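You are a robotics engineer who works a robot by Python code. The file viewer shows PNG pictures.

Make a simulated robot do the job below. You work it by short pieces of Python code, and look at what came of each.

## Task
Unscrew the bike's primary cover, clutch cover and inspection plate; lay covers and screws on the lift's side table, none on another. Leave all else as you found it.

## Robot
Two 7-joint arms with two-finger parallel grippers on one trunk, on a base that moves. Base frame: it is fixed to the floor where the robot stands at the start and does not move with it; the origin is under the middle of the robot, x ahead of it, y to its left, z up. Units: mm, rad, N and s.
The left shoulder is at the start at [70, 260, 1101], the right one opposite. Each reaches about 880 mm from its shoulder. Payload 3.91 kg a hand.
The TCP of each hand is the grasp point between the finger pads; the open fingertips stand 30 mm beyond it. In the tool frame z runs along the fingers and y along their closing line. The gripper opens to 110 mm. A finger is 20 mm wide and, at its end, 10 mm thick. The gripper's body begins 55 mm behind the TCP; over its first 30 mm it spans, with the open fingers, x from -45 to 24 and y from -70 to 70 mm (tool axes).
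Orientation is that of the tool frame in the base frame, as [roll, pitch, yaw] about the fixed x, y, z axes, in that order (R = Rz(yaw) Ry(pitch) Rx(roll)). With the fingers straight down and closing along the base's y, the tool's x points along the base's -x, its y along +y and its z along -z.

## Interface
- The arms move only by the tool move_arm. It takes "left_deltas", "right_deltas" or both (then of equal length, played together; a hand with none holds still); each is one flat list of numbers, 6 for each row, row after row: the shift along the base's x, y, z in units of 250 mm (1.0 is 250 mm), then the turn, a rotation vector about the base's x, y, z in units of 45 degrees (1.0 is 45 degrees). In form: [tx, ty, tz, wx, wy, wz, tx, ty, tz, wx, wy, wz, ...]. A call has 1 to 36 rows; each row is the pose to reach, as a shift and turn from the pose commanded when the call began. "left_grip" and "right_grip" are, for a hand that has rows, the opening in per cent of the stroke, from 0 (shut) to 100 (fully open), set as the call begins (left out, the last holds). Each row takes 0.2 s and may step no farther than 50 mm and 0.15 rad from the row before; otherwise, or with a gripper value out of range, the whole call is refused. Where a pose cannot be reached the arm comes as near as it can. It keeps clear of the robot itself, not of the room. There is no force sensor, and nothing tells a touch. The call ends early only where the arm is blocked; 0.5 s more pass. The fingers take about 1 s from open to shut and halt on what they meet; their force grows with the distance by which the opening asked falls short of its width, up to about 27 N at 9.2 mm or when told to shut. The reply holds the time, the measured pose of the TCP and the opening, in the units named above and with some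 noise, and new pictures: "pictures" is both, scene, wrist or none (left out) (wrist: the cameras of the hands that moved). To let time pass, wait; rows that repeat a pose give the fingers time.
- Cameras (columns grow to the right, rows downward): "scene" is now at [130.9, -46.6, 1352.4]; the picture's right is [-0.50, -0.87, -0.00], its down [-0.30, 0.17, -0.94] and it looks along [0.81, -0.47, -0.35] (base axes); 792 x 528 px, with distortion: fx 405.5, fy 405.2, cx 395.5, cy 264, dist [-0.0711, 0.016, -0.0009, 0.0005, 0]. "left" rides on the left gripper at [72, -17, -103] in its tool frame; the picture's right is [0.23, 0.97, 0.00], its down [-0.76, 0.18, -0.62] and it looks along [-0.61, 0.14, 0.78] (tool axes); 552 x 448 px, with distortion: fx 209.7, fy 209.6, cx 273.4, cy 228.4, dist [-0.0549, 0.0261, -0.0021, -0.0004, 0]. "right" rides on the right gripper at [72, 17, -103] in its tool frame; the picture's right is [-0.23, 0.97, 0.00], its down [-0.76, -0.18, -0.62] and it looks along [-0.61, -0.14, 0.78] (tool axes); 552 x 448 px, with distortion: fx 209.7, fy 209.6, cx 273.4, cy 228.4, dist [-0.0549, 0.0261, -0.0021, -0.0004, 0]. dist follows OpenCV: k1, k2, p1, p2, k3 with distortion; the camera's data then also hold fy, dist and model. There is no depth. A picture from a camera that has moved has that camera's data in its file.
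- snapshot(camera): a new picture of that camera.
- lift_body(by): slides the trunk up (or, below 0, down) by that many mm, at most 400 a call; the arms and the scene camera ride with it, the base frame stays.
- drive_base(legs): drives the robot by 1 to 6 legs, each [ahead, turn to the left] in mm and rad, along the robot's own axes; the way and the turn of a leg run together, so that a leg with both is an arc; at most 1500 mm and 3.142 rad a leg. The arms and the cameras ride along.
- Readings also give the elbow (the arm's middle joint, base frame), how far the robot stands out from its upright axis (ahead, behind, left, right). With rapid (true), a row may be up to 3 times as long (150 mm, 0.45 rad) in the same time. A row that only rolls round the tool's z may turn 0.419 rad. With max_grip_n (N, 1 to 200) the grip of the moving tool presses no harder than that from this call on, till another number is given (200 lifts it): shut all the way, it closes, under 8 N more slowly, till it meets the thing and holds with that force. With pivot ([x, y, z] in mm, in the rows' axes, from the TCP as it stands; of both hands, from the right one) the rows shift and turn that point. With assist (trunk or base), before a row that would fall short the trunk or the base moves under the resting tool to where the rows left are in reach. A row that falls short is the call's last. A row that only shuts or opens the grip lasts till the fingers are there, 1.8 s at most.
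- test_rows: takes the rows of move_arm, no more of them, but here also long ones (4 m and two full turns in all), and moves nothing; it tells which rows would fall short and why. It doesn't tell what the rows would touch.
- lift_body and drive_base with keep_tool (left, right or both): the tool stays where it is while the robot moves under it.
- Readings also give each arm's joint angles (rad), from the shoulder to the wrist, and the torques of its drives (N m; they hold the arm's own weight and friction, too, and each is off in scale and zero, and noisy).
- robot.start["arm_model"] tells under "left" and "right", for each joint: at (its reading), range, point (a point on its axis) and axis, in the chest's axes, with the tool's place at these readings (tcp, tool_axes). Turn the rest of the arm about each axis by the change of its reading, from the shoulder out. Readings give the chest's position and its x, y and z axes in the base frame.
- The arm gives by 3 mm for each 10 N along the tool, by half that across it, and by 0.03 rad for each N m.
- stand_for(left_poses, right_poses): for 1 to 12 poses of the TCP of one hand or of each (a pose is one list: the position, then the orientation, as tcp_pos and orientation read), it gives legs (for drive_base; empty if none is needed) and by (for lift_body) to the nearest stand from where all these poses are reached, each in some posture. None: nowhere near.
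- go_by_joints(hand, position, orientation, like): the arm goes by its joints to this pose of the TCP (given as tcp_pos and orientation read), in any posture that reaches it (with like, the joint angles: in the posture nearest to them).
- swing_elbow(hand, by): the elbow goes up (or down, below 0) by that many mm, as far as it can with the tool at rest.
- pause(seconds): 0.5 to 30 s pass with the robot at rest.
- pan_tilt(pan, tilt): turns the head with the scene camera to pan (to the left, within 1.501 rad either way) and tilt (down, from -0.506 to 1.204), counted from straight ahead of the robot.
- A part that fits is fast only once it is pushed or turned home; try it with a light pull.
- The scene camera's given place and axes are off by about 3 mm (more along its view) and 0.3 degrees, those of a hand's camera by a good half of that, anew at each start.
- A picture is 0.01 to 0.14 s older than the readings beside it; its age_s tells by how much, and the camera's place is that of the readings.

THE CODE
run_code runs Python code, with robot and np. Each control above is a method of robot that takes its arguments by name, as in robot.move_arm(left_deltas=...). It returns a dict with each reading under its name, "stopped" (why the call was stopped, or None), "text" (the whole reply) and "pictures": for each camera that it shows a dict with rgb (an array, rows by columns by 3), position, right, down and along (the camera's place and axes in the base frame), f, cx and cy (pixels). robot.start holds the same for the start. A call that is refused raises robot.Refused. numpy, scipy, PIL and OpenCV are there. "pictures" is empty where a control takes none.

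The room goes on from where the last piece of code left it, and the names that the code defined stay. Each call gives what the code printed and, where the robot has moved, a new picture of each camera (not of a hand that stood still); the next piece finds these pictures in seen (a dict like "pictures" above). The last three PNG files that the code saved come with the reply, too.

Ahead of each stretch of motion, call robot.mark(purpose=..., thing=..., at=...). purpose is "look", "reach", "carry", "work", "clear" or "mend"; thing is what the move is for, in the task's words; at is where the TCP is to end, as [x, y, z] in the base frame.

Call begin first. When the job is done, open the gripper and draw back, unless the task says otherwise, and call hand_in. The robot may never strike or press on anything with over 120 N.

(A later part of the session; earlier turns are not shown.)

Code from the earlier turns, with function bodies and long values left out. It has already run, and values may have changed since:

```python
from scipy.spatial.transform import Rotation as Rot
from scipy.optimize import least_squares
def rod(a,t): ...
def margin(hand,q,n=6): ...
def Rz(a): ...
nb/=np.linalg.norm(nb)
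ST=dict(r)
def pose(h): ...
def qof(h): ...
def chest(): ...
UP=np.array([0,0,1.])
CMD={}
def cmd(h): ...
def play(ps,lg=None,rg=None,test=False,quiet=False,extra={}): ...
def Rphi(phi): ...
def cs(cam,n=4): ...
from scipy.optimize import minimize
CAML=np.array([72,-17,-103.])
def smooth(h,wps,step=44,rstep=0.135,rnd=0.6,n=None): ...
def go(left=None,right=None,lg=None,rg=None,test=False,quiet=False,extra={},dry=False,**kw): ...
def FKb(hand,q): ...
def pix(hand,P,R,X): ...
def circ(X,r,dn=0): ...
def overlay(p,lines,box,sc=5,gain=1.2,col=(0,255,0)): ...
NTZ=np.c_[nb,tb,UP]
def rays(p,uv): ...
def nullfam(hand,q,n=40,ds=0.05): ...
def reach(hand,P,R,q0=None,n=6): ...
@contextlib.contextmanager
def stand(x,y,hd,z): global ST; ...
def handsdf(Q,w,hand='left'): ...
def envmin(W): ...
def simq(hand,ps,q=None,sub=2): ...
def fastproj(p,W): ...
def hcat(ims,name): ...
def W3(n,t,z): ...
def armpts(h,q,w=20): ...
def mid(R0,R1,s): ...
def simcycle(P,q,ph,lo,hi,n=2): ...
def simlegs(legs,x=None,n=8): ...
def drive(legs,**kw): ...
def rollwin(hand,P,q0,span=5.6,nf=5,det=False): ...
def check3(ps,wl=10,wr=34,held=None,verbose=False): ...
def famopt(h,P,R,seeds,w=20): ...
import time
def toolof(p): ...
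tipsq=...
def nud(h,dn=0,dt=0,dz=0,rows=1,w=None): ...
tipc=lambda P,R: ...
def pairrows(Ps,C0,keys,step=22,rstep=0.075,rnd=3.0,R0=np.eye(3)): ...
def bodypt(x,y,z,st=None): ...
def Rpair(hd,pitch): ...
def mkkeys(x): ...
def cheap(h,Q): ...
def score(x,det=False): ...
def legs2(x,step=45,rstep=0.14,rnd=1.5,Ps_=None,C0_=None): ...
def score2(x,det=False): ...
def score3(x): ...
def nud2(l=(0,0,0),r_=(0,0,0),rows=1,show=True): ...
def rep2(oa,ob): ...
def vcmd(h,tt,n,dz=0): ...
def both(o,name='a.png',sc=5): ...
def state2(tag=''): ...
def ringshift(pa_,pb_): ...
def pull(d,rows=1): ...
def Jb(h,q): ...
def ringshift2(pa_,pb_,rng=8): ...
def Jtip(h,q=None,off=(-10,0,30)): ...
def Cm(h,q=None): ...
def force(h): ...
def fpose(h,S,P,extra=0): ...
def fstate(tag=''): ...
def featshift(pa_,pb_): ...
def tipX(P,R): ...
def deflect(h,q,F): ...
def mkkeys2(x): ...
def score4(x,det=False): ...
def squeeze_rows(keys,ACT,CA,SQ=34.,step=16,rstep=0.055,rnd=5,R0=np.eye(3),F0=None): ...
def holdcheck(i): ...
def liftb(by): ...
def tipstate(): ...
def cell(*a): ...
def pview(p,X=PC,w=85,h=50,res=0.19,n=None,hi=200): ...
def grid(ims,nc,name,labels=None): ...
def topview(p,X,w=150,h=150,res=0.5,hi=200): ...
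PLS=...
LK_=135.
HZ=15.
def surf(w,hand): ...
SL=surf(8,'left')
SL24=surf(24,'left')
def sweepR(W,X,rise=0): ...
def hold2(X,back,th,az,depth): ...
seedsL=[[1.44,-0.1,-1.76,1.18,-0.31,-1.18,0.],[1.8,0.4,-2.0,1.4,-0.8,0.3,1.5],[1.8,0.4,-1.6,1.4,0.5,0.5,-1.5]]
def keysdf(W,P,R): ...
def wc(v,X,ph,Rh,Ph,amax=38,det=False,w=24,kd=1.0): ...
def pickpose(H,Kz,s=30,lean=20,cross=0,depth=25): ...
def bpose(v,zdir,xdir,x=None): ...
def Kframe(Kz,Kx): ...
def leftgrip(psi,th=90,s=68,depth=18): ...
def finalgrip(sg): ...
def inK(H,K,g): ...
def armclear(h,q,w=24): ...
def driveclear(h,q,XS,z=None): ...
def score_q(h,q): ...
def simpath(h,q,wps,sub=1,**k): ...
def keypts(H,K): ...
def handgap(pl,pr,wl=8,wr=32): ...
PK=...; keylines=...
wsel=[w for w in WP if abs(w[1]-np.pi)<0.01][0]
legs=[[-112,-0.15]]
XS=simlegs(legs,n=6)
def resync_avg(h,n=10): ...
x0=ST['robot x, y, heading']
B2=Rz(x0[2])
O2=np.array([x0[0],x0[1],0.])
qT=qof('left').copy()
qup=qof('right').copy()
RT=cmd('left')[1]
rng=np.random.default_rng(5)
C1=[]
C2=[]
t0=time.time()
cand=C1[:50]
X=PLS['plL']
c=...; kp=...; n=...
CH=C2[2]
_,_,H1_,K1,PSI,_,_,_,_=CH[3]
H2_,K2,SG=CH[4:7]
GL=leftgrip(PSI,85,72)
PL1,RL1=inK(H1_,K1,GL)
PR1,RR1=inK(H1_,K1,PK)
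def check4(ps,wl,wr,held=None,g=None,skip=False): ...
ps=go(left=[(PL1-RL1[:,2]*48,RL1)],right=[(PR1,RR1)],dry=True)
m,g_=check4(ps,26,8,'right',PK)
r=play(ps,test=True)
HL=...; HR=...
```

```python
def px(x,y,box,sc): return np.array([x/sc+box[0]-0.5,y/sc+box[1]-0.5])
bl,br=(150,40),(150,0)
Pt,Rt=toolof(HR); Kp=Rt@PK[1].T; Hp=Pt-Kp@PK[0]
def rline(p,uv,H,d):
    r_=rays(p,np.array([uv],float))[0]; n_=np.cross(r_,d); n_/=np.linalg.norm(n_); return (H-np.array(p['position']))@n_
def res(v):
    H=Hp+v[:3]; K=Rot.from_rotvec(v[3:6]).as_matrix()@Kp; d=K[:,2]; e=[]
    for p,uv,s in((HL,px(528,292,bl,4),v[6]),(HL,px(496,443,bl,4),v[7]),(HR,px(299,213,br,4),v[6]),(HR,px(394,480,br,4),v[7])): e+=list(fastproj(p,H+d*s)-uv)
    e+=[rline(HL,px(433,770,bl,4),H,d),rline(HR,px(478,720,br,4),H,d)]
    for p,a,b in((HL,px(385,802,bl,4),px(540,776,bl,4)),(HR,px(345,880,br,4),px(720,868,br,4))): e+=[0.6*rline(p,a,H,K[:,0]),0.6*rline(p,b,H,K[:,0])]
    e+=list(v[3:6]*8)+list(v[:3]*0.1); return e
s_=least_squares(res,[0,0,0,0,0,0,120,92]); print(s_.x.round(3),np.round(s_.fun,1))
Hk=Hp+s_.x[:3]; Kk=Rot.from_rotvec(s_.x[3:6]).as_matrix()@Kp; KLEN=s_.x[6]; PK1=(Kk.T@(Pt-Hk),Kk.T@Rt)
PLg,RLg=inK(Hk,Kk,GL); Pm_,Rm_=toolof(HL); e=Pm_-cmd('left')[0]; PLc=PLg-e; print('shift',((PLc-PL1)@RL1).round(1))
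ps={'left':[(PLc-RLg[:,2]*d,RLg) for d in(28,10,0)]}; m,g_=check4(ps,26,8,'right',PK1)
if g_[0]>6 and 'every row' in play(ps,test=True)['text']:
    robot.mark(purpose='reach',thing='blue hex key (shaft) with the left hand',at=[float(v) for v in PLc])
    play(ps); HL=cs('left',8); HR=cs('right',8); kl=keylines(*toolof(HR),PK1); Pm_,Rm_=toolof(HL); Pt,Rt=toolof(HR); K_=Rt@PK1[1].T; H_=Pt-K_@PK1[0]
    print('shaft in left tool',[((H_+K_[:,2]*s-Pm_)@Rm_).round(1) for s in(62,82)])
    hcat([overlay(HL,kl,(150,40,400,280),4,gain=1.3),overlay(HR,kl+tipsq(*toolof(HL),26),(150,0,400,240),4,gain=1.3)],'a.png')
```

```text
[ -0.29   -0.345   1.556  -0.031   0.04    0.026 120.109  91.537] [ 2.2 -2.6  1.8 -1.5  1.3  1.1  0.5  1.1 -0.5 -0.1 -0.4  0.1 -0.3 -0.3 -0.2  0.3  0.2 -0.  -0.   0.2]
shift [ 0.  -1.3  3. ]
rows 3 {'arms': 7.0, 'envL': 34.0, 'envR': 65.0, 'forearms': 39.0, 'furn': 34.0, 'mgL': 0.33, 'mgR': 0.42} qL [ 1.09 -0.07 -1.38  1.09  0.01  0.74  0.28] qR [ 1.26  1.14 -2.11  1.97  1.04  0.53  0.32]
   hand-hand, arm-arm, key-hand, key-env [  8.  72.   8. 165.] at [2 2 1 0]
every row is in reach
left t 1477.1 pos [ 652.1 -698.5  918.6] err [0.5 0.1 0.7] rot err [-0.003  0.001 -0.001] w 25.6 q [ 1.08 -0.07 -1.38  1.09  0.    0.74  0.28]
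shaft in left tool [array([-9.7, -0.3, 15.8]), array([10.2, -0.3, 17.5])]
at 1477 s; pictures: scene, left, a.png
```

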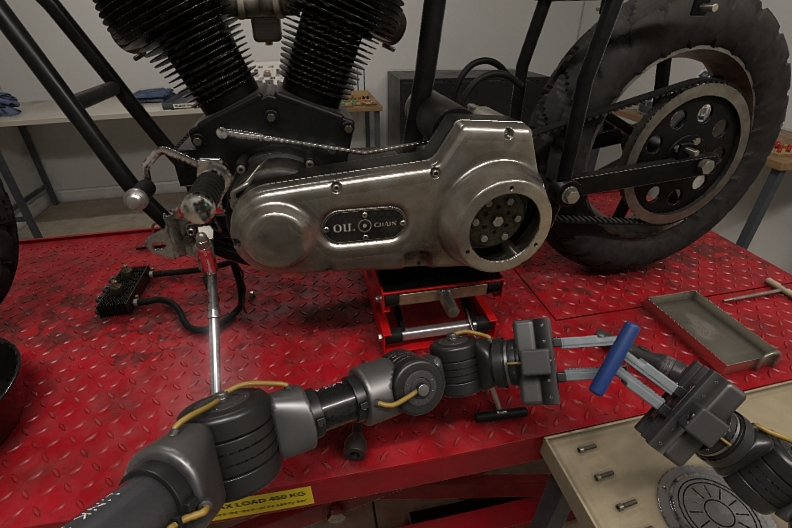

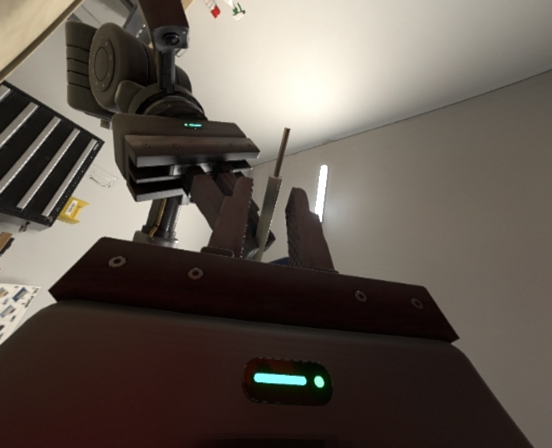

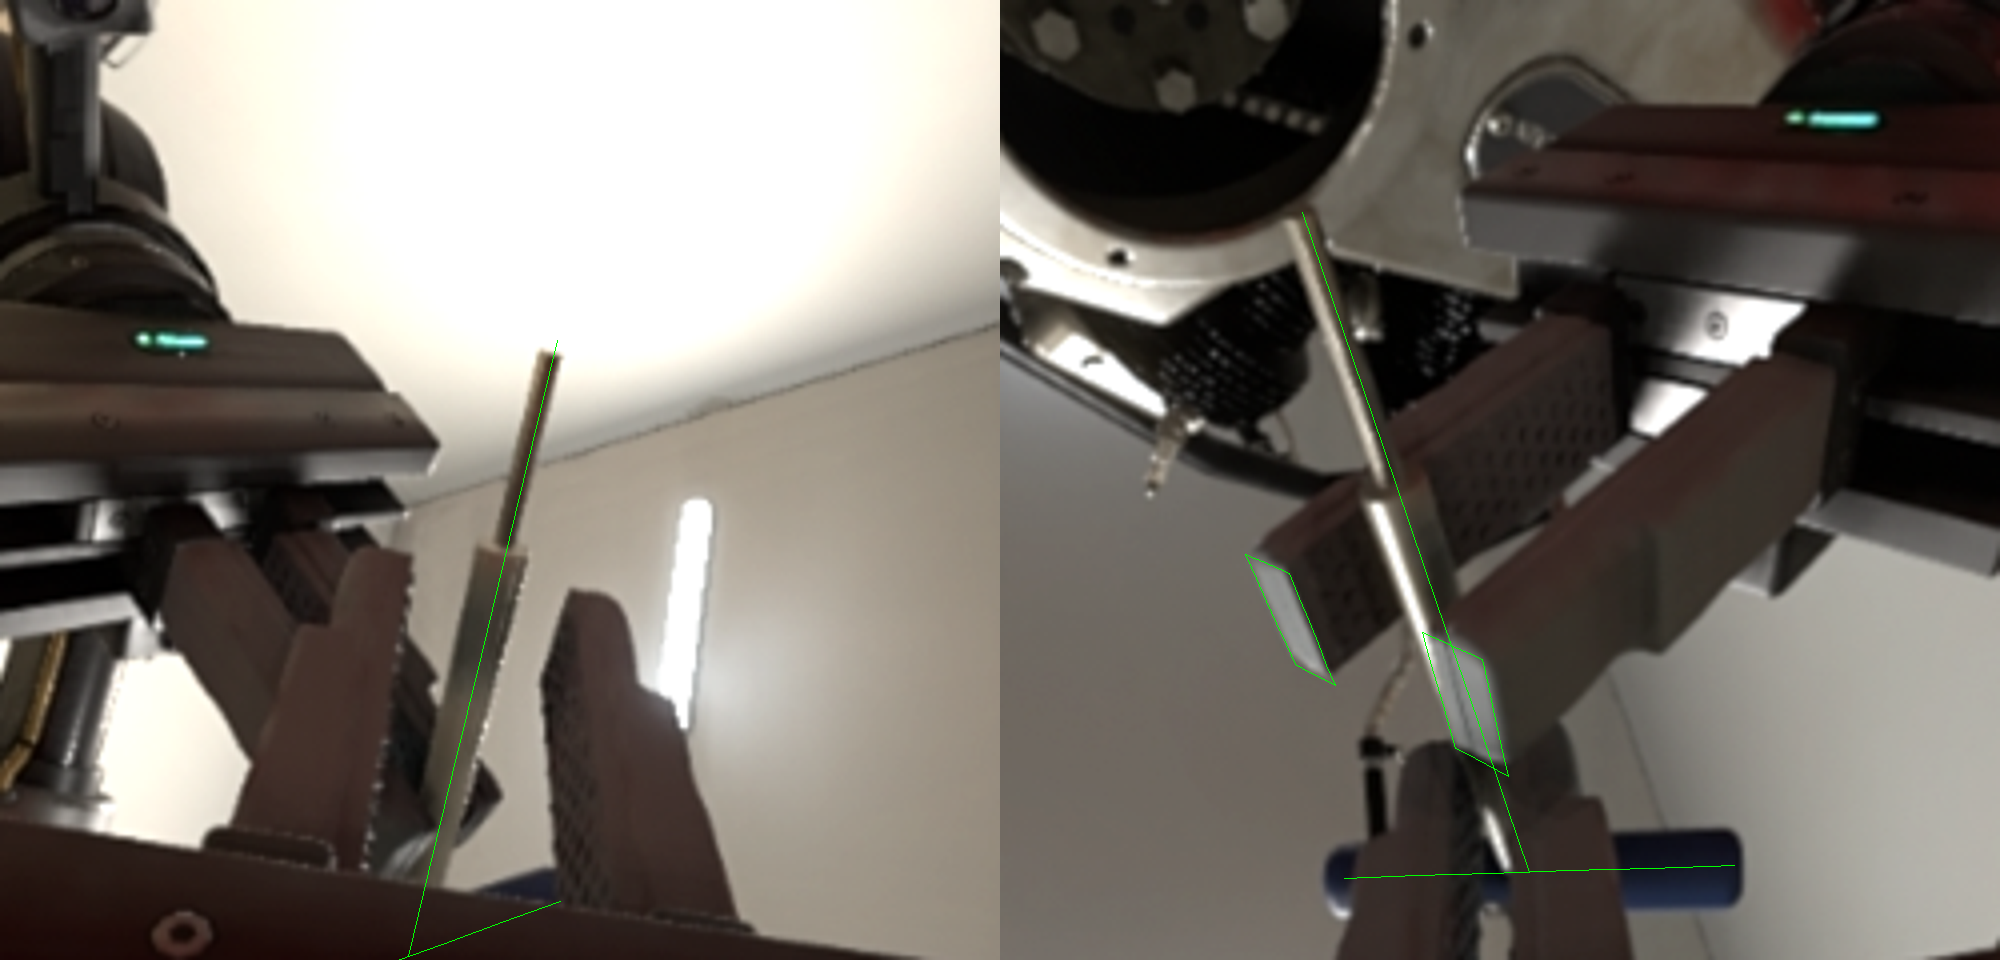

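```python
r=play({'left':[cmd('left')]*3},lg=0,extra={'max_grip_n':200},quiet=True); print(ST['left_gripper_width'])
HO1=dict(left=cmd('left'),right=cmd('right'),ql=qof('left'),qr=qof('right'),x=list(ST['robot x, y, heading']),PK1=PK1)
HL=cs('left',6); HR=cs('right',6); Pm_,Rm_=toolof(HL); Pt,Rt=toolof(HR); K_=Rt@PK1[1].T; H_=Pt-K_@PK1[0]; GL1=(K_.T@(Pm_-H_),K_.T@Rm_)
PL2,RL2=inK(H2_,K2,GL1); PR2,RR2=inK(H2_,K2,finalgrip(SG)); P1,R1=cmd('right')
rr=[(P1,R1)]*2+smooth('right',[(P1-R1[:,2]*32,R1),(PR2-K2[:,2]*44,RR2)],rnd=0.7)
ll=[cmd('left')]*3+smooth('left',[(PL2,RL2)],n=len(rr)-4); ll+=[ll[-1]]*(len(rr)-len(ll)); ps={'left':ll,'right':rr}
m,g_=check4(ps,8,32,'left',GL1); print(check4.o.round().T); r=play(ps,test=True)
```

```text
7.6
rows 14 {'arms': 13.0, 'envL': 31.0, 'envR': 62.0, 'forearms': 17.0, 'furn': 34.0, 'mgL': 0.33, 'mgR': 0.23} qL [ 1.75  0.3  -1.48  1.59 -0.8   0.02  0.86] qR [ 2.34  0.84 -2.04  2.24 -0.56 -0.17  0.46]
   hand-hand, arm-arm, key-hand, key-env [14. 79.  6. 34.] at [ 1  0  8 13]
[[ 14.  14.  15.  19.  21.  26.  32.  40.  50.  61.  72.  79.  77.  64.]
 [ 79.  79.  94. 107. 112. 117. 123. 128. 127. 124. 121. 117. 112. 100.]
 [ 13.  13.  18.  27.  25.  18.  12.   9.   6.   7.  11.  17.  24.  24.]
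 [164. 164. 164. 151. 141. 123. 106.  88.  73.  60.  47.  37.  34.  34.]]
every row is in reach
at 1478 s; pictures: scene, left
```

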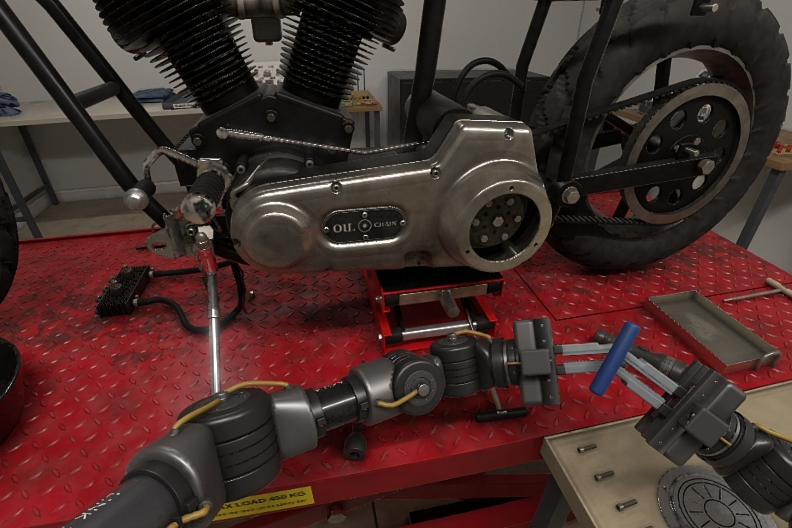

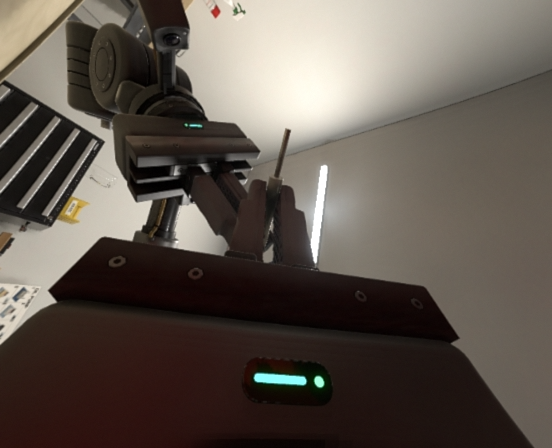

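```python
H2b=H2_-nb*12; PL2,RL2=inK(H2b,K2,GL1); PR2,RR2=inK(H2b,K2,finalgrip(SG))
rr=[(P1,R1)]*2+smooth('right',[(P1-R1[:,2]*42,R1),(PR2-K2[:,2]*44,RR2)],rnd=0.7)
ll=[cmd('left')]*3+smooth('left',[(PL2,RL2)],n=len(rr)-6); ll+=[ll[-1]]*(len(rr)-len(ll)); ps={'left':ll,'right':rr}
m,g_=check4(ps,8,32,'left',GL1); r=play(ps,test=True)
if g_[2]>11 and m[3]>15 and m[6]>0.15 and 'every row' in r['text']:
    robot.mark(purpose='reach',thing='handle of the blue hex key',at=[float(v) for v in PR2])
    play(ps,rg=32); HL=cs('left',12); HR=cs('right',12); kl=keylines(*toolof(HL),GL1)
    hcat([overlay(HL,kl,(150,40,400,280),4,gain=1.3),overlay(HR,kl,(190,90,350,250),6,gain=1.3)],'a.png')
```

```text
rows 14 {'arms': 13.0, 'envL': 39.0, 'envR': 56.0, 'forearms': 21.0, 'furn': 28.0, 'mgL': 0.33, 'mgR': 0.2} qL [ 1.75  0.3  -1.47  1.64 -0.81 -0.01  0.89] qR [ 2.35  0.87 -2.01  2.28 -0.59 -0.17  0.48]
   hand-hand, arm-arm, key-hand, key-env [14. 79. 13. 43.] at [ 1  0  1 13]
every row is in reach
Traceback (most recent call last):
  File "code534", line 7, in <module>
    play(ps,rg=32); HL=cs('left',12); HR=cs('right',12); kl=keylines(*toolof(HL),GL1)
    ~~~~^^^^^^^^^^
  File "code12", line 42, in play
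    r=upd(robot.move_arm(**a,**extra))
          ~~~~~~~~~~~~~~^^^^^^^^^^^^^
Refused: row 7 steps farther than a row can; nothing moved
at 1478 s; pictures: scene
```

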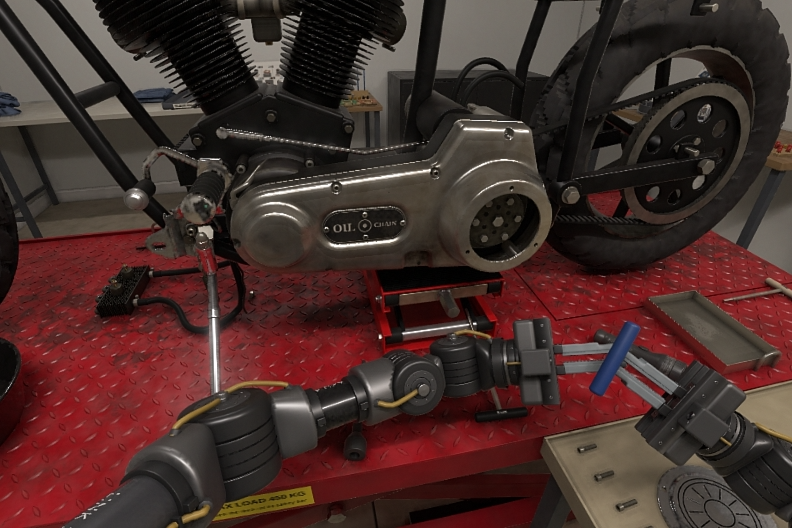

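```python
l0=smooth('left',[(PL2,RL2)]); print(len(l0))
rr=[(P1,R1)]*2+smooth('right',[(P1-R1[:,2]*42,R1),(PR2-K2[:,2]*44,RR2)],rnd=0.7,n=len(l0)+3)
ll=[cmd('left')]*3+l0; ll+=[ll[-1]]*(len(rr)-len(ll)); ps={'left':ll,'right':rr}
m,g_=check4(ps,8,32,'left',GL1); r=play(ps,test=True)
if g_[2]>10 and m[3]>15 and m[6]>0.15 and 'every row' in r['text']:
    robot.mark(purpose='reach',thing='handle of the blue hex key',at=[float(v) for v in PR2])
    play(ps,rg=32); HL=cs('left',12); HR=cs('right',12); kl=keylines(*toolof(HL),GL1)
    hcat([overlay(HL,kl,(150,40,400,280),4,gain=1.3),overlay(HR,kl,(190,90,350,250),6,gain=1.3)],'a.png')
```

```text
10
rows 15 {'arms': 13.0, 'envL': 39.0, 'envR': 56.0, 'forearms': 22.0, 'furn': 27.0, 'mgL': 0.33, 'mgR': 0.2} qL [ 1.75  0.3  -1.47  1.64 -0.81 -0.01  0.89] qR [ 2.35  0.87 -2.01  2.28 -0.59 -0.17  0.48]
   hand-hand, arm-arm, key-hand, key-env [14. 79. 13. 43.] at [ 1  0  1 13]
every row is in reach
left t 1482.0 pos [ 748.6 -540.1  999.7] err [ 1.7  1.2 -1.5] rot err [ 0.    -0.    -0.002] w 7.6 q [ 1.77  0.31 -1.5   1.64 -0.79  0.    0.89]
right t 1482.0 pos [ 659.1 -617.9 1060.3] err [ 0.3 -0.2 -0.1] rot err [-0.002 -0.004 -0.   ] w 31.4 q [ 2.27  0.88 -1.91  2.28 -0.66 -0.18  0.47]
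at 1482 s; pictures: scene, right, left, a.png
```

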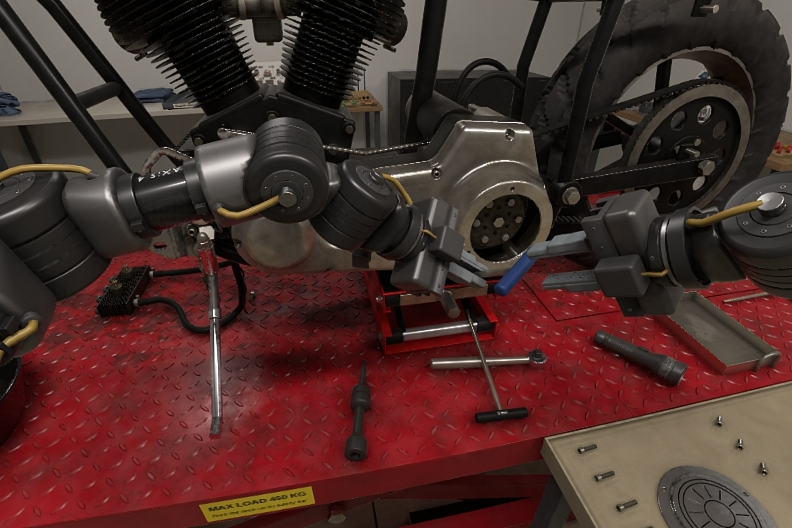

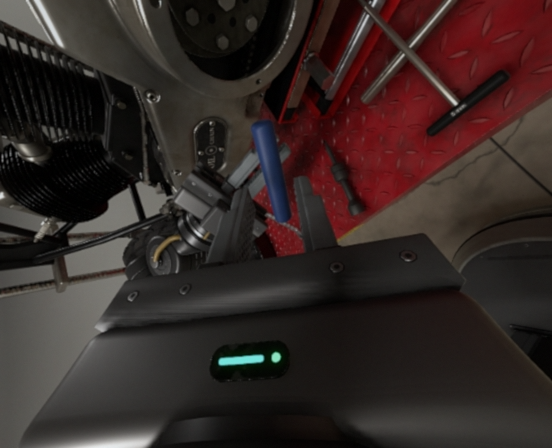

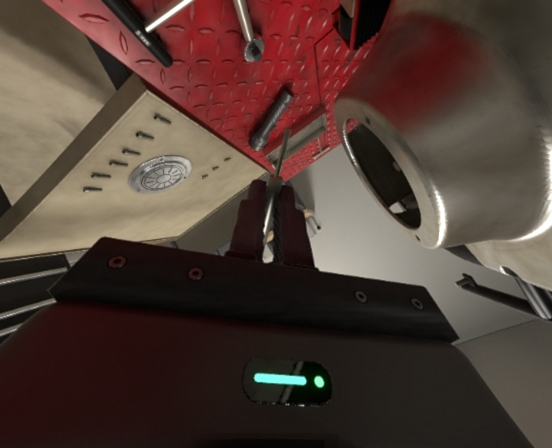

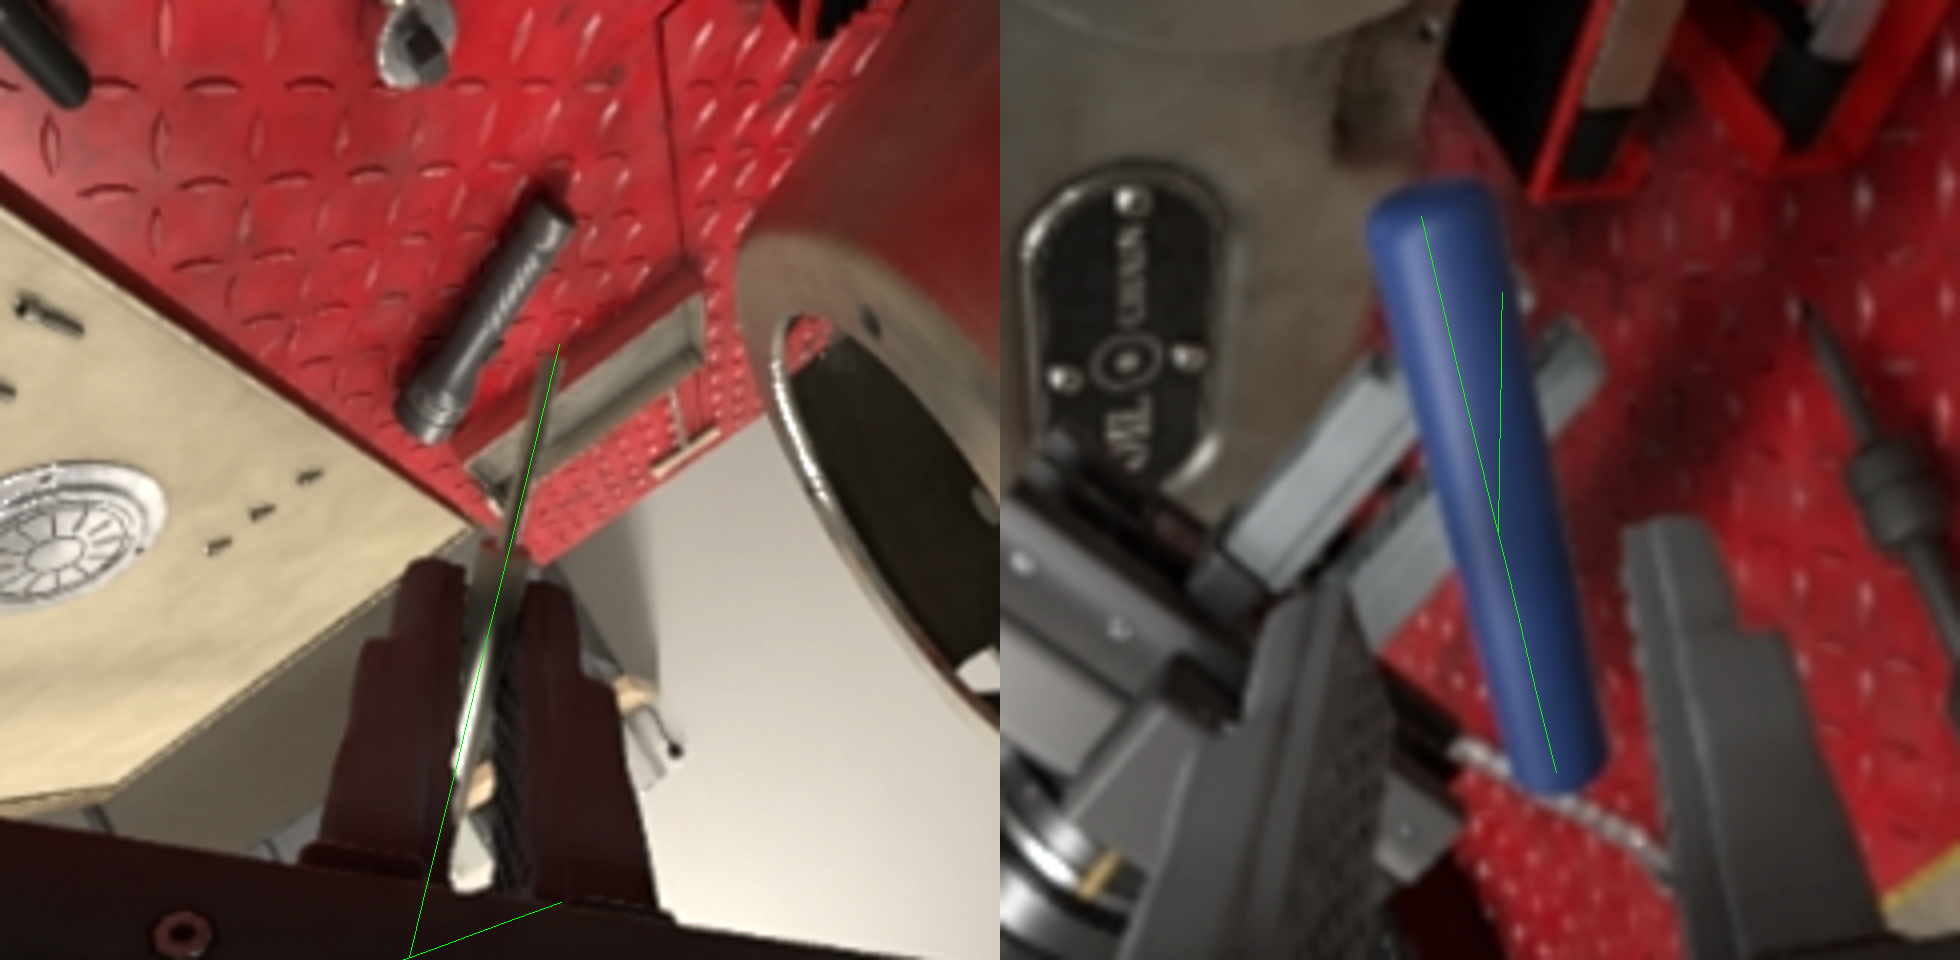

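```python
Pm_,Rm_=toolof(HL); Kp=Rm_@GL1[1].T; Hp=Pm_-Kp@GL1[0]; br=(190,90)
def res(v):
    H=Hp+v[:3]; K=Rot.from_rotvec(v[3:6]).as_matrix()@Kp; d=K[:,2]; e=[]
    for p,uv,s in((HL,px(549,354,bl,4),120),(HL,px(499,548,bl,4),91.5)): e+=list(0.6*(fastproj(p,H+d*s)-uv))
    e+=[(H+d*s-Pm_)@Rm_[:,1]*3 for s in(62,82)]
    for uv in((374,270),(505,745),(440,530),(503,230),(604,735),(566,530)): e.append(abs(rline(HR,px(*uv,br,6),H,K[:,0]))-v[6])
    e+=list(0.5*(fastproj(HR,H+K[:,0]*v[7]*SG)-px(431,214,br,6)))+list(0.5*(fastproj(HR,H-K[:,0]*v[7]*SG)-px(560,768,br,6)))
    e+=list(v[3:6]*15)+list(v[:3]*0.15)+[(v[7]-43)*0.5,(v[6]-8.7)]; return e
s_=least_squares(res,[0,0,0,0,0,0,8.7,43]); print(s_.x.round(3),np.round(s_.fun,1))
Hk=Hp+s_.x[:3]; Kk=Rot.from_rotvec(s_.x[3:6]).as_matrix()@Kp; GL2=(Kk.T@(Pm_-Hk),Kk.T@Rm_); kl=keylines(Pm_,Rm_,GL2)
Pt,Rt=toolof(HR); print('handle in right tool',((Hk-Pt)@Rt).round(1),(Rt.T@Kk).round(3))
hcat([overlay(HL,kl,(230,110,330,270),6,gain=1.3),overlay(HR,kl+[circ(Hk+Kk[:,2]*91.5,4,Kk[:,2])] if False else kl,(240,110,310,180),14,gain=1.8)],'a.png')
```

```text
[-0.758 -2.246  0.196 -0.02   0.016 -0.019  8.281 42.553] [ 0.1  0.2  0.9 -0.1 -0.  -0.4 -0.1 -0.6  0.5 -0.  -0.4  0.2 -0.2 -0.1  0.  -0.  -0.3  0.2 -0.3 -0.1 -0.3  0.  -0.2 -0.4]
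handle in right tool [-0.5 -0.2 58.3] [[-1.     0.012  0.015]
 [-0.012 -0.999  0.032]
 [ 0.015  0.032  0.999]]
at 1482 s; pictures: a.png
```

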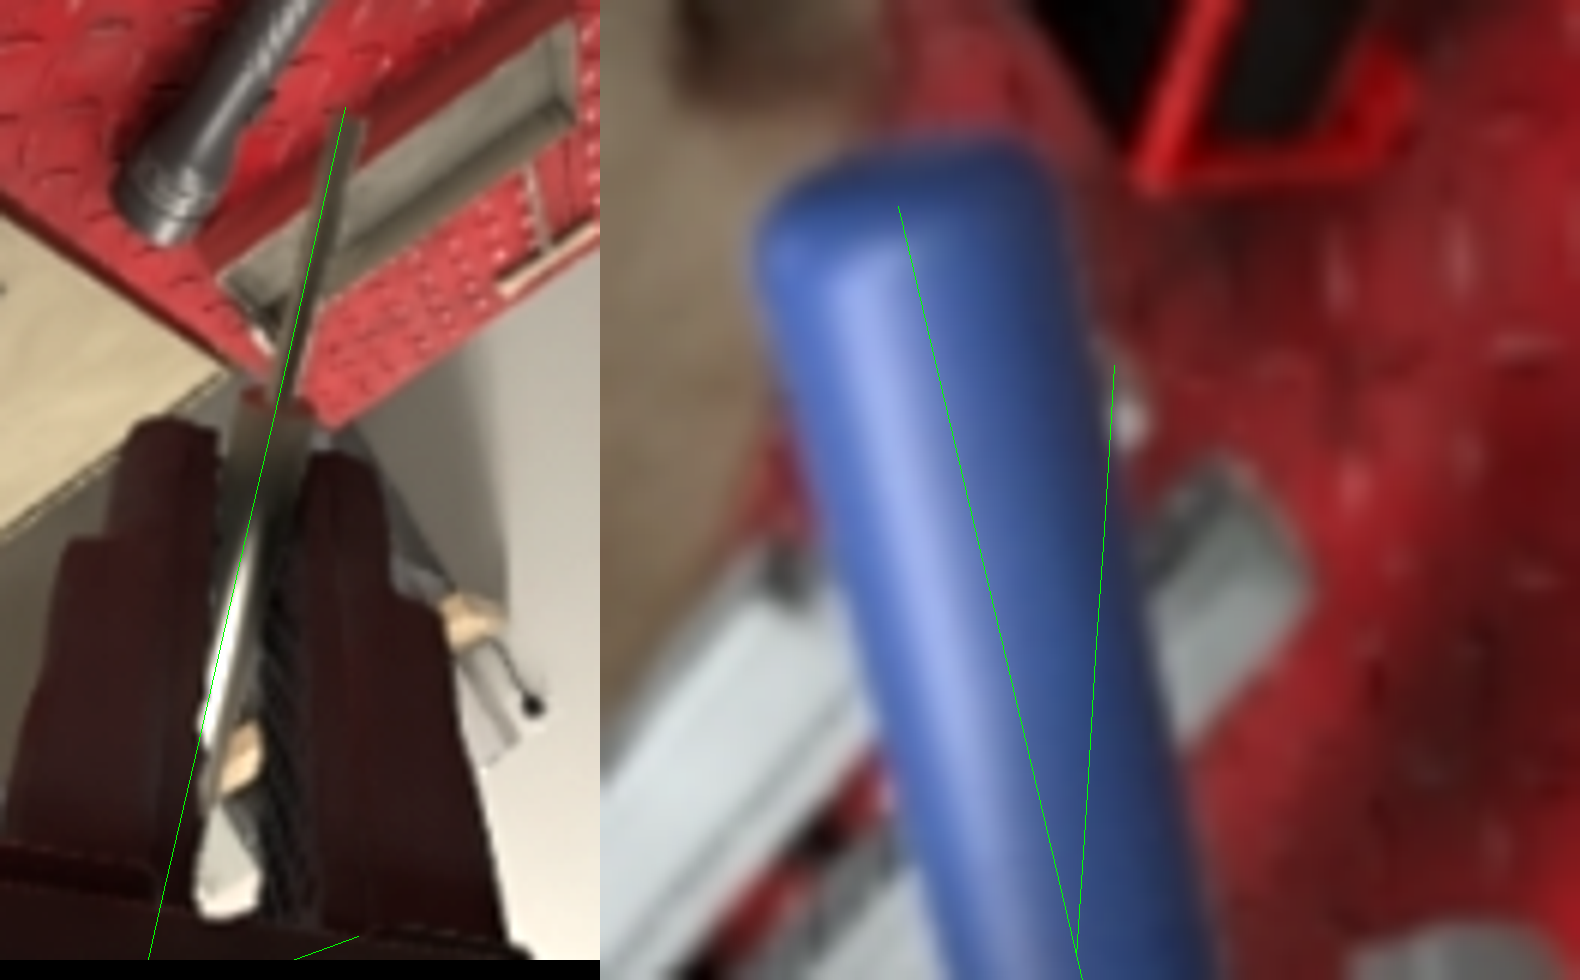

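```python
PRg,RRg=inK(Hk,Kk,finalgrip(SG)); e=Pt-cmd('right')[0]; Pc=PRg-e; Rc_=RRg@Rt.T@cmd('right')[1]
ps={'right':[(Pc-Rc_[:,2]*d,Rc_) for d in(24,8,0)]}; m,g_=check4(ps,8,32,'left',GL2)
if g_[0]>15:
    play(ps); r=play({'right':[cmd('right')]*3},rg=0,extra={'max_grip_n':200},quiet=True); print(ST['right_gripper_width'])
    HL=cs('left',12); HR=cs('right',12); Pm_,Rm_=toolof(HL); Pt,Rt=toolof(HR); K_=Rm_@GL2[1].T; H_=Pm_-K_@GL2[0]; print('handle in right tool',((H_-Pt)@Rt).round(1),'tip',((H_+K_[:,2]*120-Pt)@Rt).round(1))
    HO2=dict(left=cmd('left'),right=cmd('right'),ql=qof('left'),qr=qof('right'),GL=GL2)
    kl=keylines(Pt,Rt,finalgrip(SG)); hcat([overlay(HL,kl,(230,110,330,270),6,gain=1.3),overlay(HR,kl,(220,100,330,260),6,gain=1.8)],'a.png')
```

```text
rows 3 {'arms': 37.0, 'envL': 52.0, 'envR': 95.0, 'forearms': 27.0, 'furn': 301.0, 'mgL': 0.68, 'mgR': 0.26} qL [ 1.77  0.31 -1.5   1.64 -0.79  0.    0.89] qR [ 2.21  0.77 -1.92  2.21 -0.64 -0.24  0.49]
   hand-hand, arm-arm, key-hand, key-env [41. 79.  6. 41.] at [2 2 2 0]
right t 1483.0 pos [ 690.3 -595.6 1037.2] err [ 1.5  0.3 -0.7] rot err [-0.005 -0.005  0.003] w 31.4 q [ 2.22  0.77 -1.94  2.21 -0.63 -0.24  0.49]
15.9
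handle in right tool [-0.8 -1.1 14.6] tip [ -0.5  -1.1 134.6]
at 1484 s; pictures: scene, right, a.png
```

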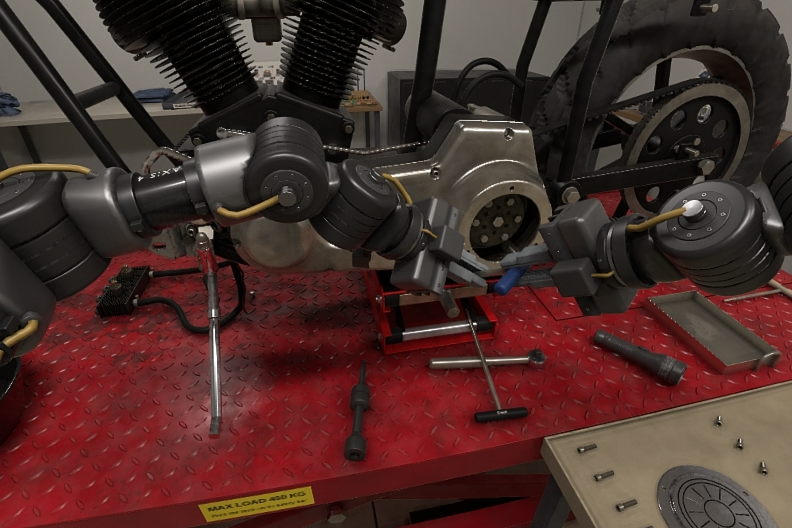

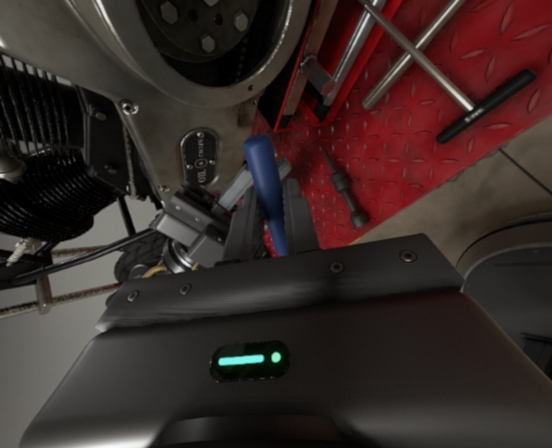

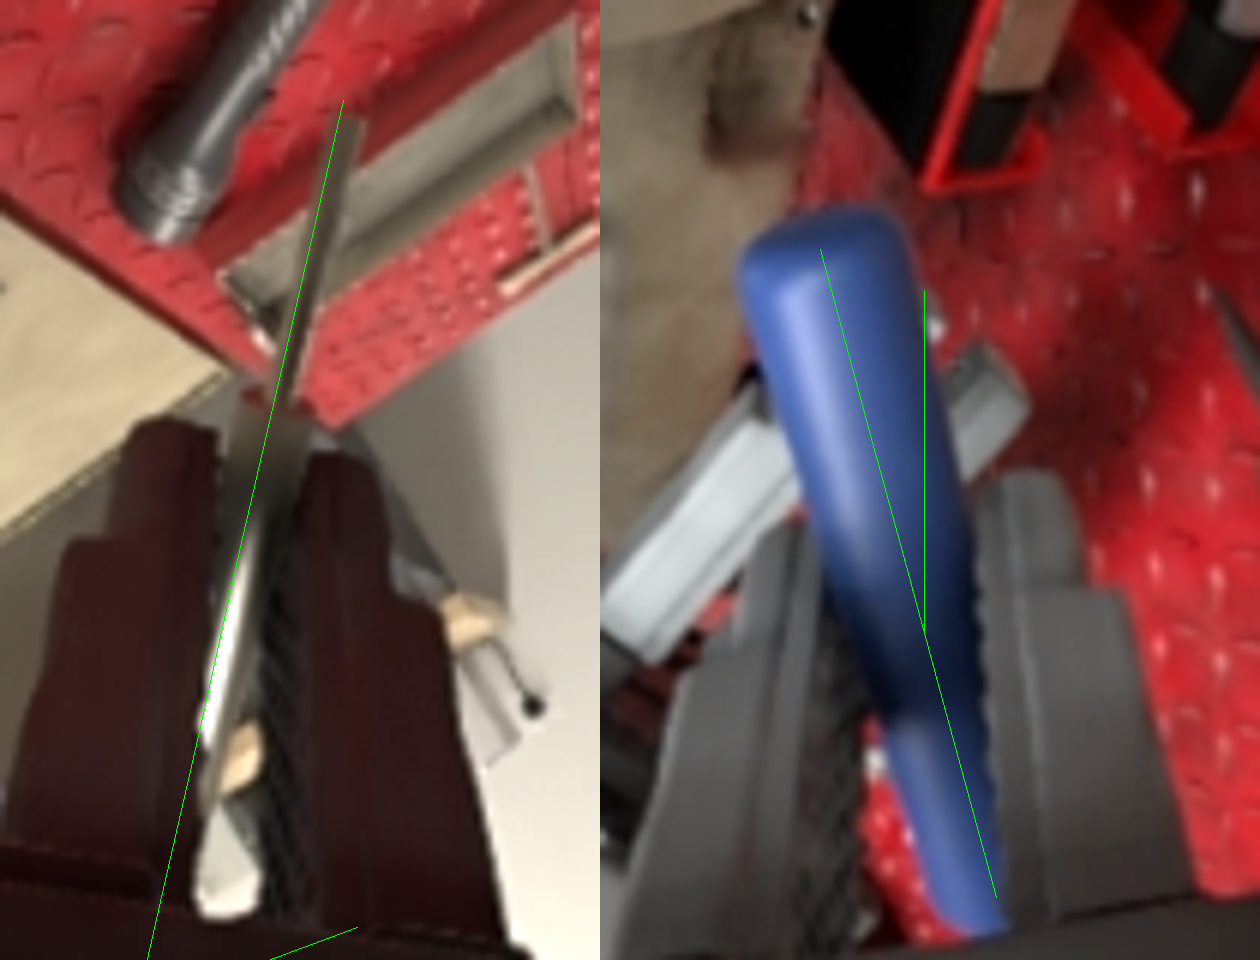

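```python
FG=finalgrip(1); TIP=np.array([0,0,134.8]); HB=np.array([0,0,HZ])
def gaps(ll,rr,wl=24,wr=17,skipkey=0):
    A=SL24[::2] if wl>15 else SL[::2]; o=[]
    for i,((Pl,Rl),(Pr,Rr)) in enumerate(zip(ll,rr)):
        W=A@Rl.T+Pl; kp,kr=keypts(Pr+Rr[:,2]*HZ,Rr)
        o.append([handsdf((W-Pr)@Rr,wr,'right').min(),(handsdf((kp-Pl)@Rl,wl,'left')-kr).min()+(20 if i<skipkey else 0),envmin(W).min(),(envmin(kp)-kr).min()+12])
    return np.array(o)
def pad(ll,rr):
    N=max(len(ll),len(rr)); return ll+[ll[-1]]*(N-len(ll)),rr+[rr[-1]]*(N-len(rr))
def smooth_at(h,start,wps,**k):
    old=CMD[h]; CMD[h]=start; r=smooth(h,wps,**k); CMD[h]=old; return r
X=PLS['plR']; PHI=np.pi
# watch pose, a little less extreme in the picture's corner
def wc2(v,*a):
    c=wc(v,*a)
    if c>40: return c
    R=Rot.from_rotvec(v[3:]).as_matrix()@a[2]; uv=pix('left',a[0]+v[:3]*100-R@CAML,R,a[0][None])[0]; return c+0.01*(max(0,uv[0]-495)+max(0,38-uv[1]))
Ph,Rh=hold2(X,65,70,60,20); v=wsel[2].copy()
for it in range(3): v=minimize(wc2,v,args=(X,np.pi,Rh,Ph),method='Nelder-Mead',options=dict(maxfev=500,xatol=1e-3,fatol=1e-4,initial_simplex=np.r_[[v],v+0.05*np.eye(6)])).x
dW,PW,RW=wc(v,X,np.pi,Rh,Ph,det=True); PWr=PW-X; print(dW)
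Pl,Rl=cmd('left'); Pr,Rr=cmd('right'); PRs=X-nb*(134.8+14); print((Pl@NTZ).round(),(Rl[:,2]@NTZ).round(2),(Pr@NTZ).round(),np.degrees(Rot.from_matrix(RW@Rl.T).magnitude()),np.degrees(Rot.from_matrix(Rphi(PHI)@Rr.T).magnitude()))
rng=np.random.default_rng(0); out=[]; t0=time.time()
while time.time()-t0<25:
    vl=(Pl-Rl[:,2]*40+PW)/2+NTZ@rng.uniform([-50,-10,0],[30,110,90]); f=rng.uniform(0.2,0.9); vr=(Pr+PRs)/2+NTZ@rng.uniform([-35,-40,-40],[10,20,20]); dl=rng.integers(3,6)
    ll=[(Pl,Rl)]*2+smooth('left',[(Pl-Rl[:,2]*36,Rl),(vl,mid(Rl,RW,f)),(PW,RW)],rnd=0.7); rr=[(Pr,Rr)]*dl+smooth('right',[(vr,mid(Rr,Rphi(PHI),0.5)),(PRs,Rphi(PHI))],rnd=1.0); ll,rr=pad(ll,rr)
    g=gaps(ll,rr,skipkey=4); out.append((g.min(),g.min(0).round(),len(ll),ll,rr))
out.sort(key=lambda x:-min(x[0],14)+0.3*x[2]); print(len(out))
for x in out[:4]: print(x[1],x[2]); check4({'left':x[3],'right':x[4]},24,17,'right',FG)
```

```text
{'mmpx': array([0.23, 0.53]), 'uv': (495, 38), 'ang': 32, 'env': 15, 'hh': 14, 'los': 6, 'turn': 82, 'cam': array([-142.,   36.,   81.]), 'tcp': array([-101.,  -78.,   44.]), 'z': array([ 0.35, -0.53, -0.78]), 'pen': np.float64(0.0)}
[ 691. -611. 1001.] [ 0.12 -0.79 -0.61] [ 628. -660. 1038.] 40.09670924576011 117.58485500486492
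573
[22. 21. 15. 20.] 20
rows 20 {'arms': 10.0, 'envL': 13.0, 'envR': 77.0, 'forearms': 17.0, 'furn': 18.0, 'mgL': 0.31, 'mgR': -0.16} qL [ 2.    0.04 -1.54  1.31 -1.15  0.02  1.56] qR [ 0.8  -0.12 -1.05  2.19  1.62 -1.04 -0.89]
   hand-hand, arm-arm, key-hand, key-env [22. 57.  8.  7.] at [19 18  0 19]
[21. 14. 15. 20.] 20
rows 20 {'arms': 4.0, 'envL': 10.0, 'envR': 81.0, 'forearms': -34.0, 'furn': 13.0, 'mgL': 0.28, 'mgR': 0.03} qL [ 1.99  0.04 -1.5   1.3  -1.18  0.    1.55] qR [ 0.51 -0.37 -0.69  2.2   1.11 -0.99 -0.96]
   hand-hand, arm-arm, key-hand, key-env [19. 53.  8.  7.] at [11  8  0 19]
[21. 25. 15. 20.] 20
rows 20 {'arms': 4.0, 'envL': 13.0, 'envR': 81.0, 'forearms': -28.0, 'furn': -1.0, 'mgL': 0.3, 'mgR': 0.09} qL [ 2.    0.04 -1.53  1.31 -1.16  0.02  1.56] qR [ 0.57 -0.31 -0.76  2.2   1.22 -1.   -0.94]
   hand-hand, arm-arm, key-hand, key-env [21. 52.  8.  7.] at [ 8  8  0 19]
[18. 20. 15. 20.] 20
rows 20 {'arms': 7.0, 'envL': 13.0, 'envR': 73.0, 'forearms': 28.0, 'furn': 34.0, 'mgL': 0.29, 'mgR': -0.28} qL [ 1.99  0.04 -1.51  1.3  -1.17  0.01  1.55] qR [ 0.88 -0.08 -1.15  2.18  1.75 -1.06 -0.88]
   hand-hand, arm-arm, key-hand, key-env [17. 55.  8.  7.] at [13 17  0 19]
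at 1484 s; pictures: none, as the robot has not moved
```

```python
cr=np.cross(Rr[:,2],nb); Rsw=rod(cr/np.linalg.norm(cr),np.arccos(Rr[:,2]@nb))@Rr; ph0=Rot.from_matrix(Rphi(0).T@Rsw).as_rotvec()[2]; print('roll after swing',ph0)
RC=[]
for fs,fr,vd in ((1,0,[-15,0,0]),(0.9,0.15,[-15,0,0]),(0.8,0.3,[-15,0,0]),(1,0.25,[-10,30,-5])):
    Rv=mid(Rr,Rsw,fs)@Rz((PHI-ph0)*fr); vr=Pr+(PRs-Pr)*0.75+NTZ@np.array(vd,float)
    rr=smooth('right',[(vr,Rv),(PRs,Rphi(PHI))],rnd=1.5); Q=simq('right',rr); print(fs,fr,len(rr),min(margin('right',q,7) for q in Q).round(2),Q[-1].round(2),(FKb('right',Q[-1])[2][3]@NTZ).round()); RC.append(rr)
    q=Q[-1]; P_=X-nb*132
    for lo in(-1.8,-1.4): print('   ',lo,simcycle(P_,q,PHI,lo,lo+5.6,n=3))
```

```text
roll after swing 1.1788053214449068
1 0 22 -1.84 [ 2.52 -1.04 -2.99  2.21 -1.03 -0.98  4.84] [ 348. -381. 1190.]
    -1.8 {'elbow': array([ 311., -332., 1098.]), 'mg': -1.01, 'j7': (np.float64(-0.08), np.float64(5.36))}
    -1.4 {'elbow': array([ 312., -333., 1102.]), 'mg': -0.97, 'j7': (np.float64(0.32), np.float64(5.74))}
0.9 0.15 20 -1.81 [ 2.48 -0.91 -2.87  2.2  -1.2  -1.    4.81] [ 369. -413. 1216.]
    -1.8 {'elbow': array([ 315., -336., 1112.]), 'mg': -0.92, 'j7': (np.float64(-0.1), np.float64(5.3))}
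    -1.4 {'elbow': array([ 318., -339., 1119.]), 'mg': -0.89, 'j7': (np.float64(0.29), np.float64(5.68))}
0.8 0.3 18 -1.78 [ 2.42 -0.77 -2.76  2.2  -1.39 -1.02  4.78] [ 394. -452. 1234.]
    -1.8 {'elbow': array([ 327., -349., 1143.]), 'mg': -0.82, 'j7': (np.float64(-0.14), np.float64(5.24))}
    -1.4 {'elbow': array([ 331., -355., 1153.]), 'mg': -0.78, 'j7': (np.float64(0.25), np.float64(5.63))}
1 0.25 19 -1.78 [ 2.43 -0.79 -2.77  2.2  -1.36 -1.01  4.78] [ 390. -447. 1232.]
    -1.8 {'elbow': array([ 324., -347., 1138.]), 'mg': -0.83, 'j7': (np.float64(-0.13), np.float64(5.24))}
    -1.4 {'elbow': array([ 328., -352., 1148.]), 'mg': -0.8, 'j7': (np.float64(0.26), np.float64(5.63))}
at 1484 s; pictures: none, as the robot has not moved
```

```python
print(qof('right'),(Rr.T@NTZ).round(2),(Rphi(PHI).T@NTZ).round(2),(Rphi(0).T@NTZ).round(2))
for tgt in('plR','plL'):
    rr=smooth('right',[(PLS[tgt]-nb*149,Rphi(PHI))]); Q=simq('right',rr)
    for q in Q[::3]: print(q.round(2),(FKb('right',q)[2][3]@NTZ).round())
    print(Q[-1].round(2))
q=reach('right',PRs,Rphi(PHI),np.array([1.7,0.3,-1.9,2.1,0,-1.5,1.9])); print(q.round(2))
for f in nullfam('right',q,n=30,ds=0.12)[::3]: print(f.round(2),(FKb('right',f)[2][3]@NTZ).round())
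```

```text
[ 2.217  0.768 -1.939  2.206 -0.632 -0.244  0.485] [[ 0.57 -0.8   0.2 ]
 [-0.36 -0.46 -0.81]
 [ 0.74  0.39 -0.55]] [[-0. -0. -1.]
 [ 0.  1. -0.]
 [ 1.  0.  0.]] [[ 0.  0.  1.]
 [-0. -1.  0.]
 [ 1.  0.  0.]]
[ 2.18  0.78 -1.93  2.22 -0.59 -0.3   0.57] [ 312. -963. 1214.]
[ 2.07  0.78 -1.9   2.26 -0.46 -0.49  0.79] [ 327. -967. 1186.]
[ 1.94  0.74 -1.87  2.3  -0.31 -0.75  0.99] [ 352. -962. 1154.]
[ 1.77  0.66 -1.81  2.31 -0.11 -1.04  1.11] [ 387. -946. 1111.]
[ 1.28  0.49 -1.54  2.29  0.74 -1.27  0.3 ] [ 423. -895.  957.]
[ 0.96  0.01 -1.23  2.21  1.79 -1.13 -0.89] [ 448. -720.  845.]
[ 0.93 -0.05 -1.21  2.18  1.84 -1.07 -0.88]
[ 2.19  0.76 -1.93  2.23 -0.6  -0.31  0.59] [ 316. -959. 1216.]
[ 2.08  0.7  -1.89  2.27 -0.49 -0.55  0.86] [ 347. -948. 1197.]
[ 1.97  0.58 -1.87  2.3  -0.39 -0.86  1.15] [ 391. -921. 1176.]
[ 1.89  0.4  -1.86  2.28 -0.38 -1.2   1.52] [ 440. -868. 1161.]
[ 1.81  0.22 -2.    2.2   0.36 -1.49  1.24] [ 480. -809. 1130.]
[ 1.79  0.02 -2.    2.08  0.43 -1.7   1.52] [ 502. -740. 1124.]
[ 1.77 -0.03 -1.99  2.03  0.46 -1.76  1.58]
[ 1.78  0.32 -1.94  2.22 -0.   -1.61  1.93]
[ 1.11  0.16 -0.88  2.2  -1.4  -1.66  2.23] [ 463. -787.  904.]
[ 1.22  0.25 -1.07  2.2  -1.14 -1.64  2.18] [ 465. -818.  942.]
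[ 1.35  0.31 -1.27  2.21 -0.87 -1.63  2.13] [ 466. -840.  983.]
[ 1.48  0.34 -1.47  2.21 -0.61 -1.62  2.08] [ 466. -852. 1025.]
[ 1.61  0.35 -1.67  2.22 -0.35 -1.62  2.02] [ 466. -854. 1067.]
[ 1.74  0.33 -1.87  2.22 -0.09 -1.61  1.95] [ 466. -847. 1108.]
[ 1.86  0.28 -2.07  2.22  0.17 -1.61  1.89] [ 466. -831. 1147.]
[ 1.97  0.21 -2.26  2.21  0.44 -1.62  1.83] [ 466. -806. 1182.]
[ 2.06  0.11 -2.44  2.21  0.72 -1.63  1.77] [ 466. -772. 1211.]
at 1484 s; pictures: none, as the robot has not moved
```

```python
for legs in ([[-70,0]],[[-110,0]],[[-110,-0.12]],[[-110,0.1]],[[-150,0]],[[-150,-0.1]],[[-150,0.1]]):
    x=simlegs(legs)[-1]
    with stand(x[0],x[1],x[2],chest()[0][2]):
        q0=np.array([1.7,0.4,-1.9,1.9,-0.1,-1.2,0.])
        rw=[rollwin('right',PLS[k]-nb*132,q0,nf=3,span=5.6,det=True) for k in('plL','plR')]
        lw=[famopt('left',PLS[k]+PWr,RW,[[2.32,0.25,-1.94,1.68,-0.87,0.15,1.94]]) for k in('plL','plR')]
        lh=[famopt('left',*hold2(PLS[k],65,70,60,20),seedsL[:2]) for k in('plL','plR')]
        print(legs,(np.r_[x[:2],0]@NTZ)[:2].round(),'key',[(r_[:4],r_[4].round(1).tolist()) for r_ in rw],'watch',[(float(v[0]),float(v[4][3])) if v else -9 for v in lw],'hold',[(float(v[0]),float(v[4][3])) if v else -9 for v in lh])
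```

```text
[[-70, 0]] [  65. -378.] key [((0.19, -1.1, 0.19, 160), [1.7, 0.0, -1.7, 1.8, -0.4, -1.5, -0.1]), ((0.3, -2.5, 0.3, 45), [1.5, 0.3, -1.8, 1.9, 0.7, -1.3, -1.0])] watch [(0.63, 1.42), (0.33, 0.93)] hold [(0.34, 1.42), (0.52, 1.15)]
[[-110, 0]] [  27. -368.] key [((0.2, -1.8, 0.2, 99), [1.6, 0.1, -1.8, 1.6, 0.2, -1.3, -0.6]), ((0.19, -1.8, 0.22, 28), [1.4, 0.3, -1.6, 1.8, 0.4, -1.2, -1.0])] watch [(0.59, 1.19), (0.21, 0.74)] hold [(0.34, 1.19), (0.41, 0.86)]
[[-110, -0.12]] [  29. -362.] key [((0.02, -1.8, 0.02, 107), [1.5, -0.1, -1.7, 1.5, 0.2, -1.2, -0.7]), ((0.09, -2.15, 0.09, 41), [1.3, 0.2, -1.5, 1.7, 0.3, -1.1, -1.0])] watch [(0.58, 1.38), (0.42, 0.9)] hold [(0.34, 1.38), (0.55, 1.1)]
[[-110, 0.1]] [  26. -373.] key [((0.32, -2.15, 0.32, 139), [1.6, 0.2, -1.8, 1.7, 0.2, -1.4, -0.6]), ((0.15, -1.8, 0.15, 28), [1.6, 0.5, -1.8, 1.9, 0.4, -1.3, -0.7])] watch [(0.45, 0.98), (0.03, 0.6)] hold [(0.34, 0.99), (0.23, 0.77)]
[[-150, 0]] [ -12. -358.] key [((0.11, -0.75, 0.11, 111), [1.7, 0.0, -1.9, 1.5, -0.2, -1.2, -0.0]), ((0.14, -1.8, 0.14, 47), [1.3, 0.3, -1.4, 1.6, 0.3, -1.0, -1.0])] watch [(0.49, 0.92), -9] hold [(0.34, 0.89), (0.25, 0.55)]
[[-150, -0.1]] [ -10. -351.] key [((-0.03, -1.8, -0.03, 123), [1.5, -0.1, -1.7, 1.4, 0.2, -1.1, -0.7]), ((0.06, -1.45, 0.06, 60), [1.5, 0.2, -1.6, 1.5, 0.2, -1.0, -0.7])] watch [(0.59, 1.1), (0.24, 0.62)] hold [(0.34, 1.09), (0.45, 0.73)]
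[[-150, 0.1]] [ -14. -365.] key [((0.25, -1.8, 0.25, 103), [1.6, 0.2, -1.7, 1.6, 0.2, -1.3, -0.6]), ((0.21, -0.4, 0.21, 34), [1.7, 0.4, -1.9, 1.7, 0.2, -1.2, -0.4])] watch [(0.32, 0.78), -9] hold [(0.34, 0.84), -9]
at 1484 s; pictures: none, as the robot has not moved
```

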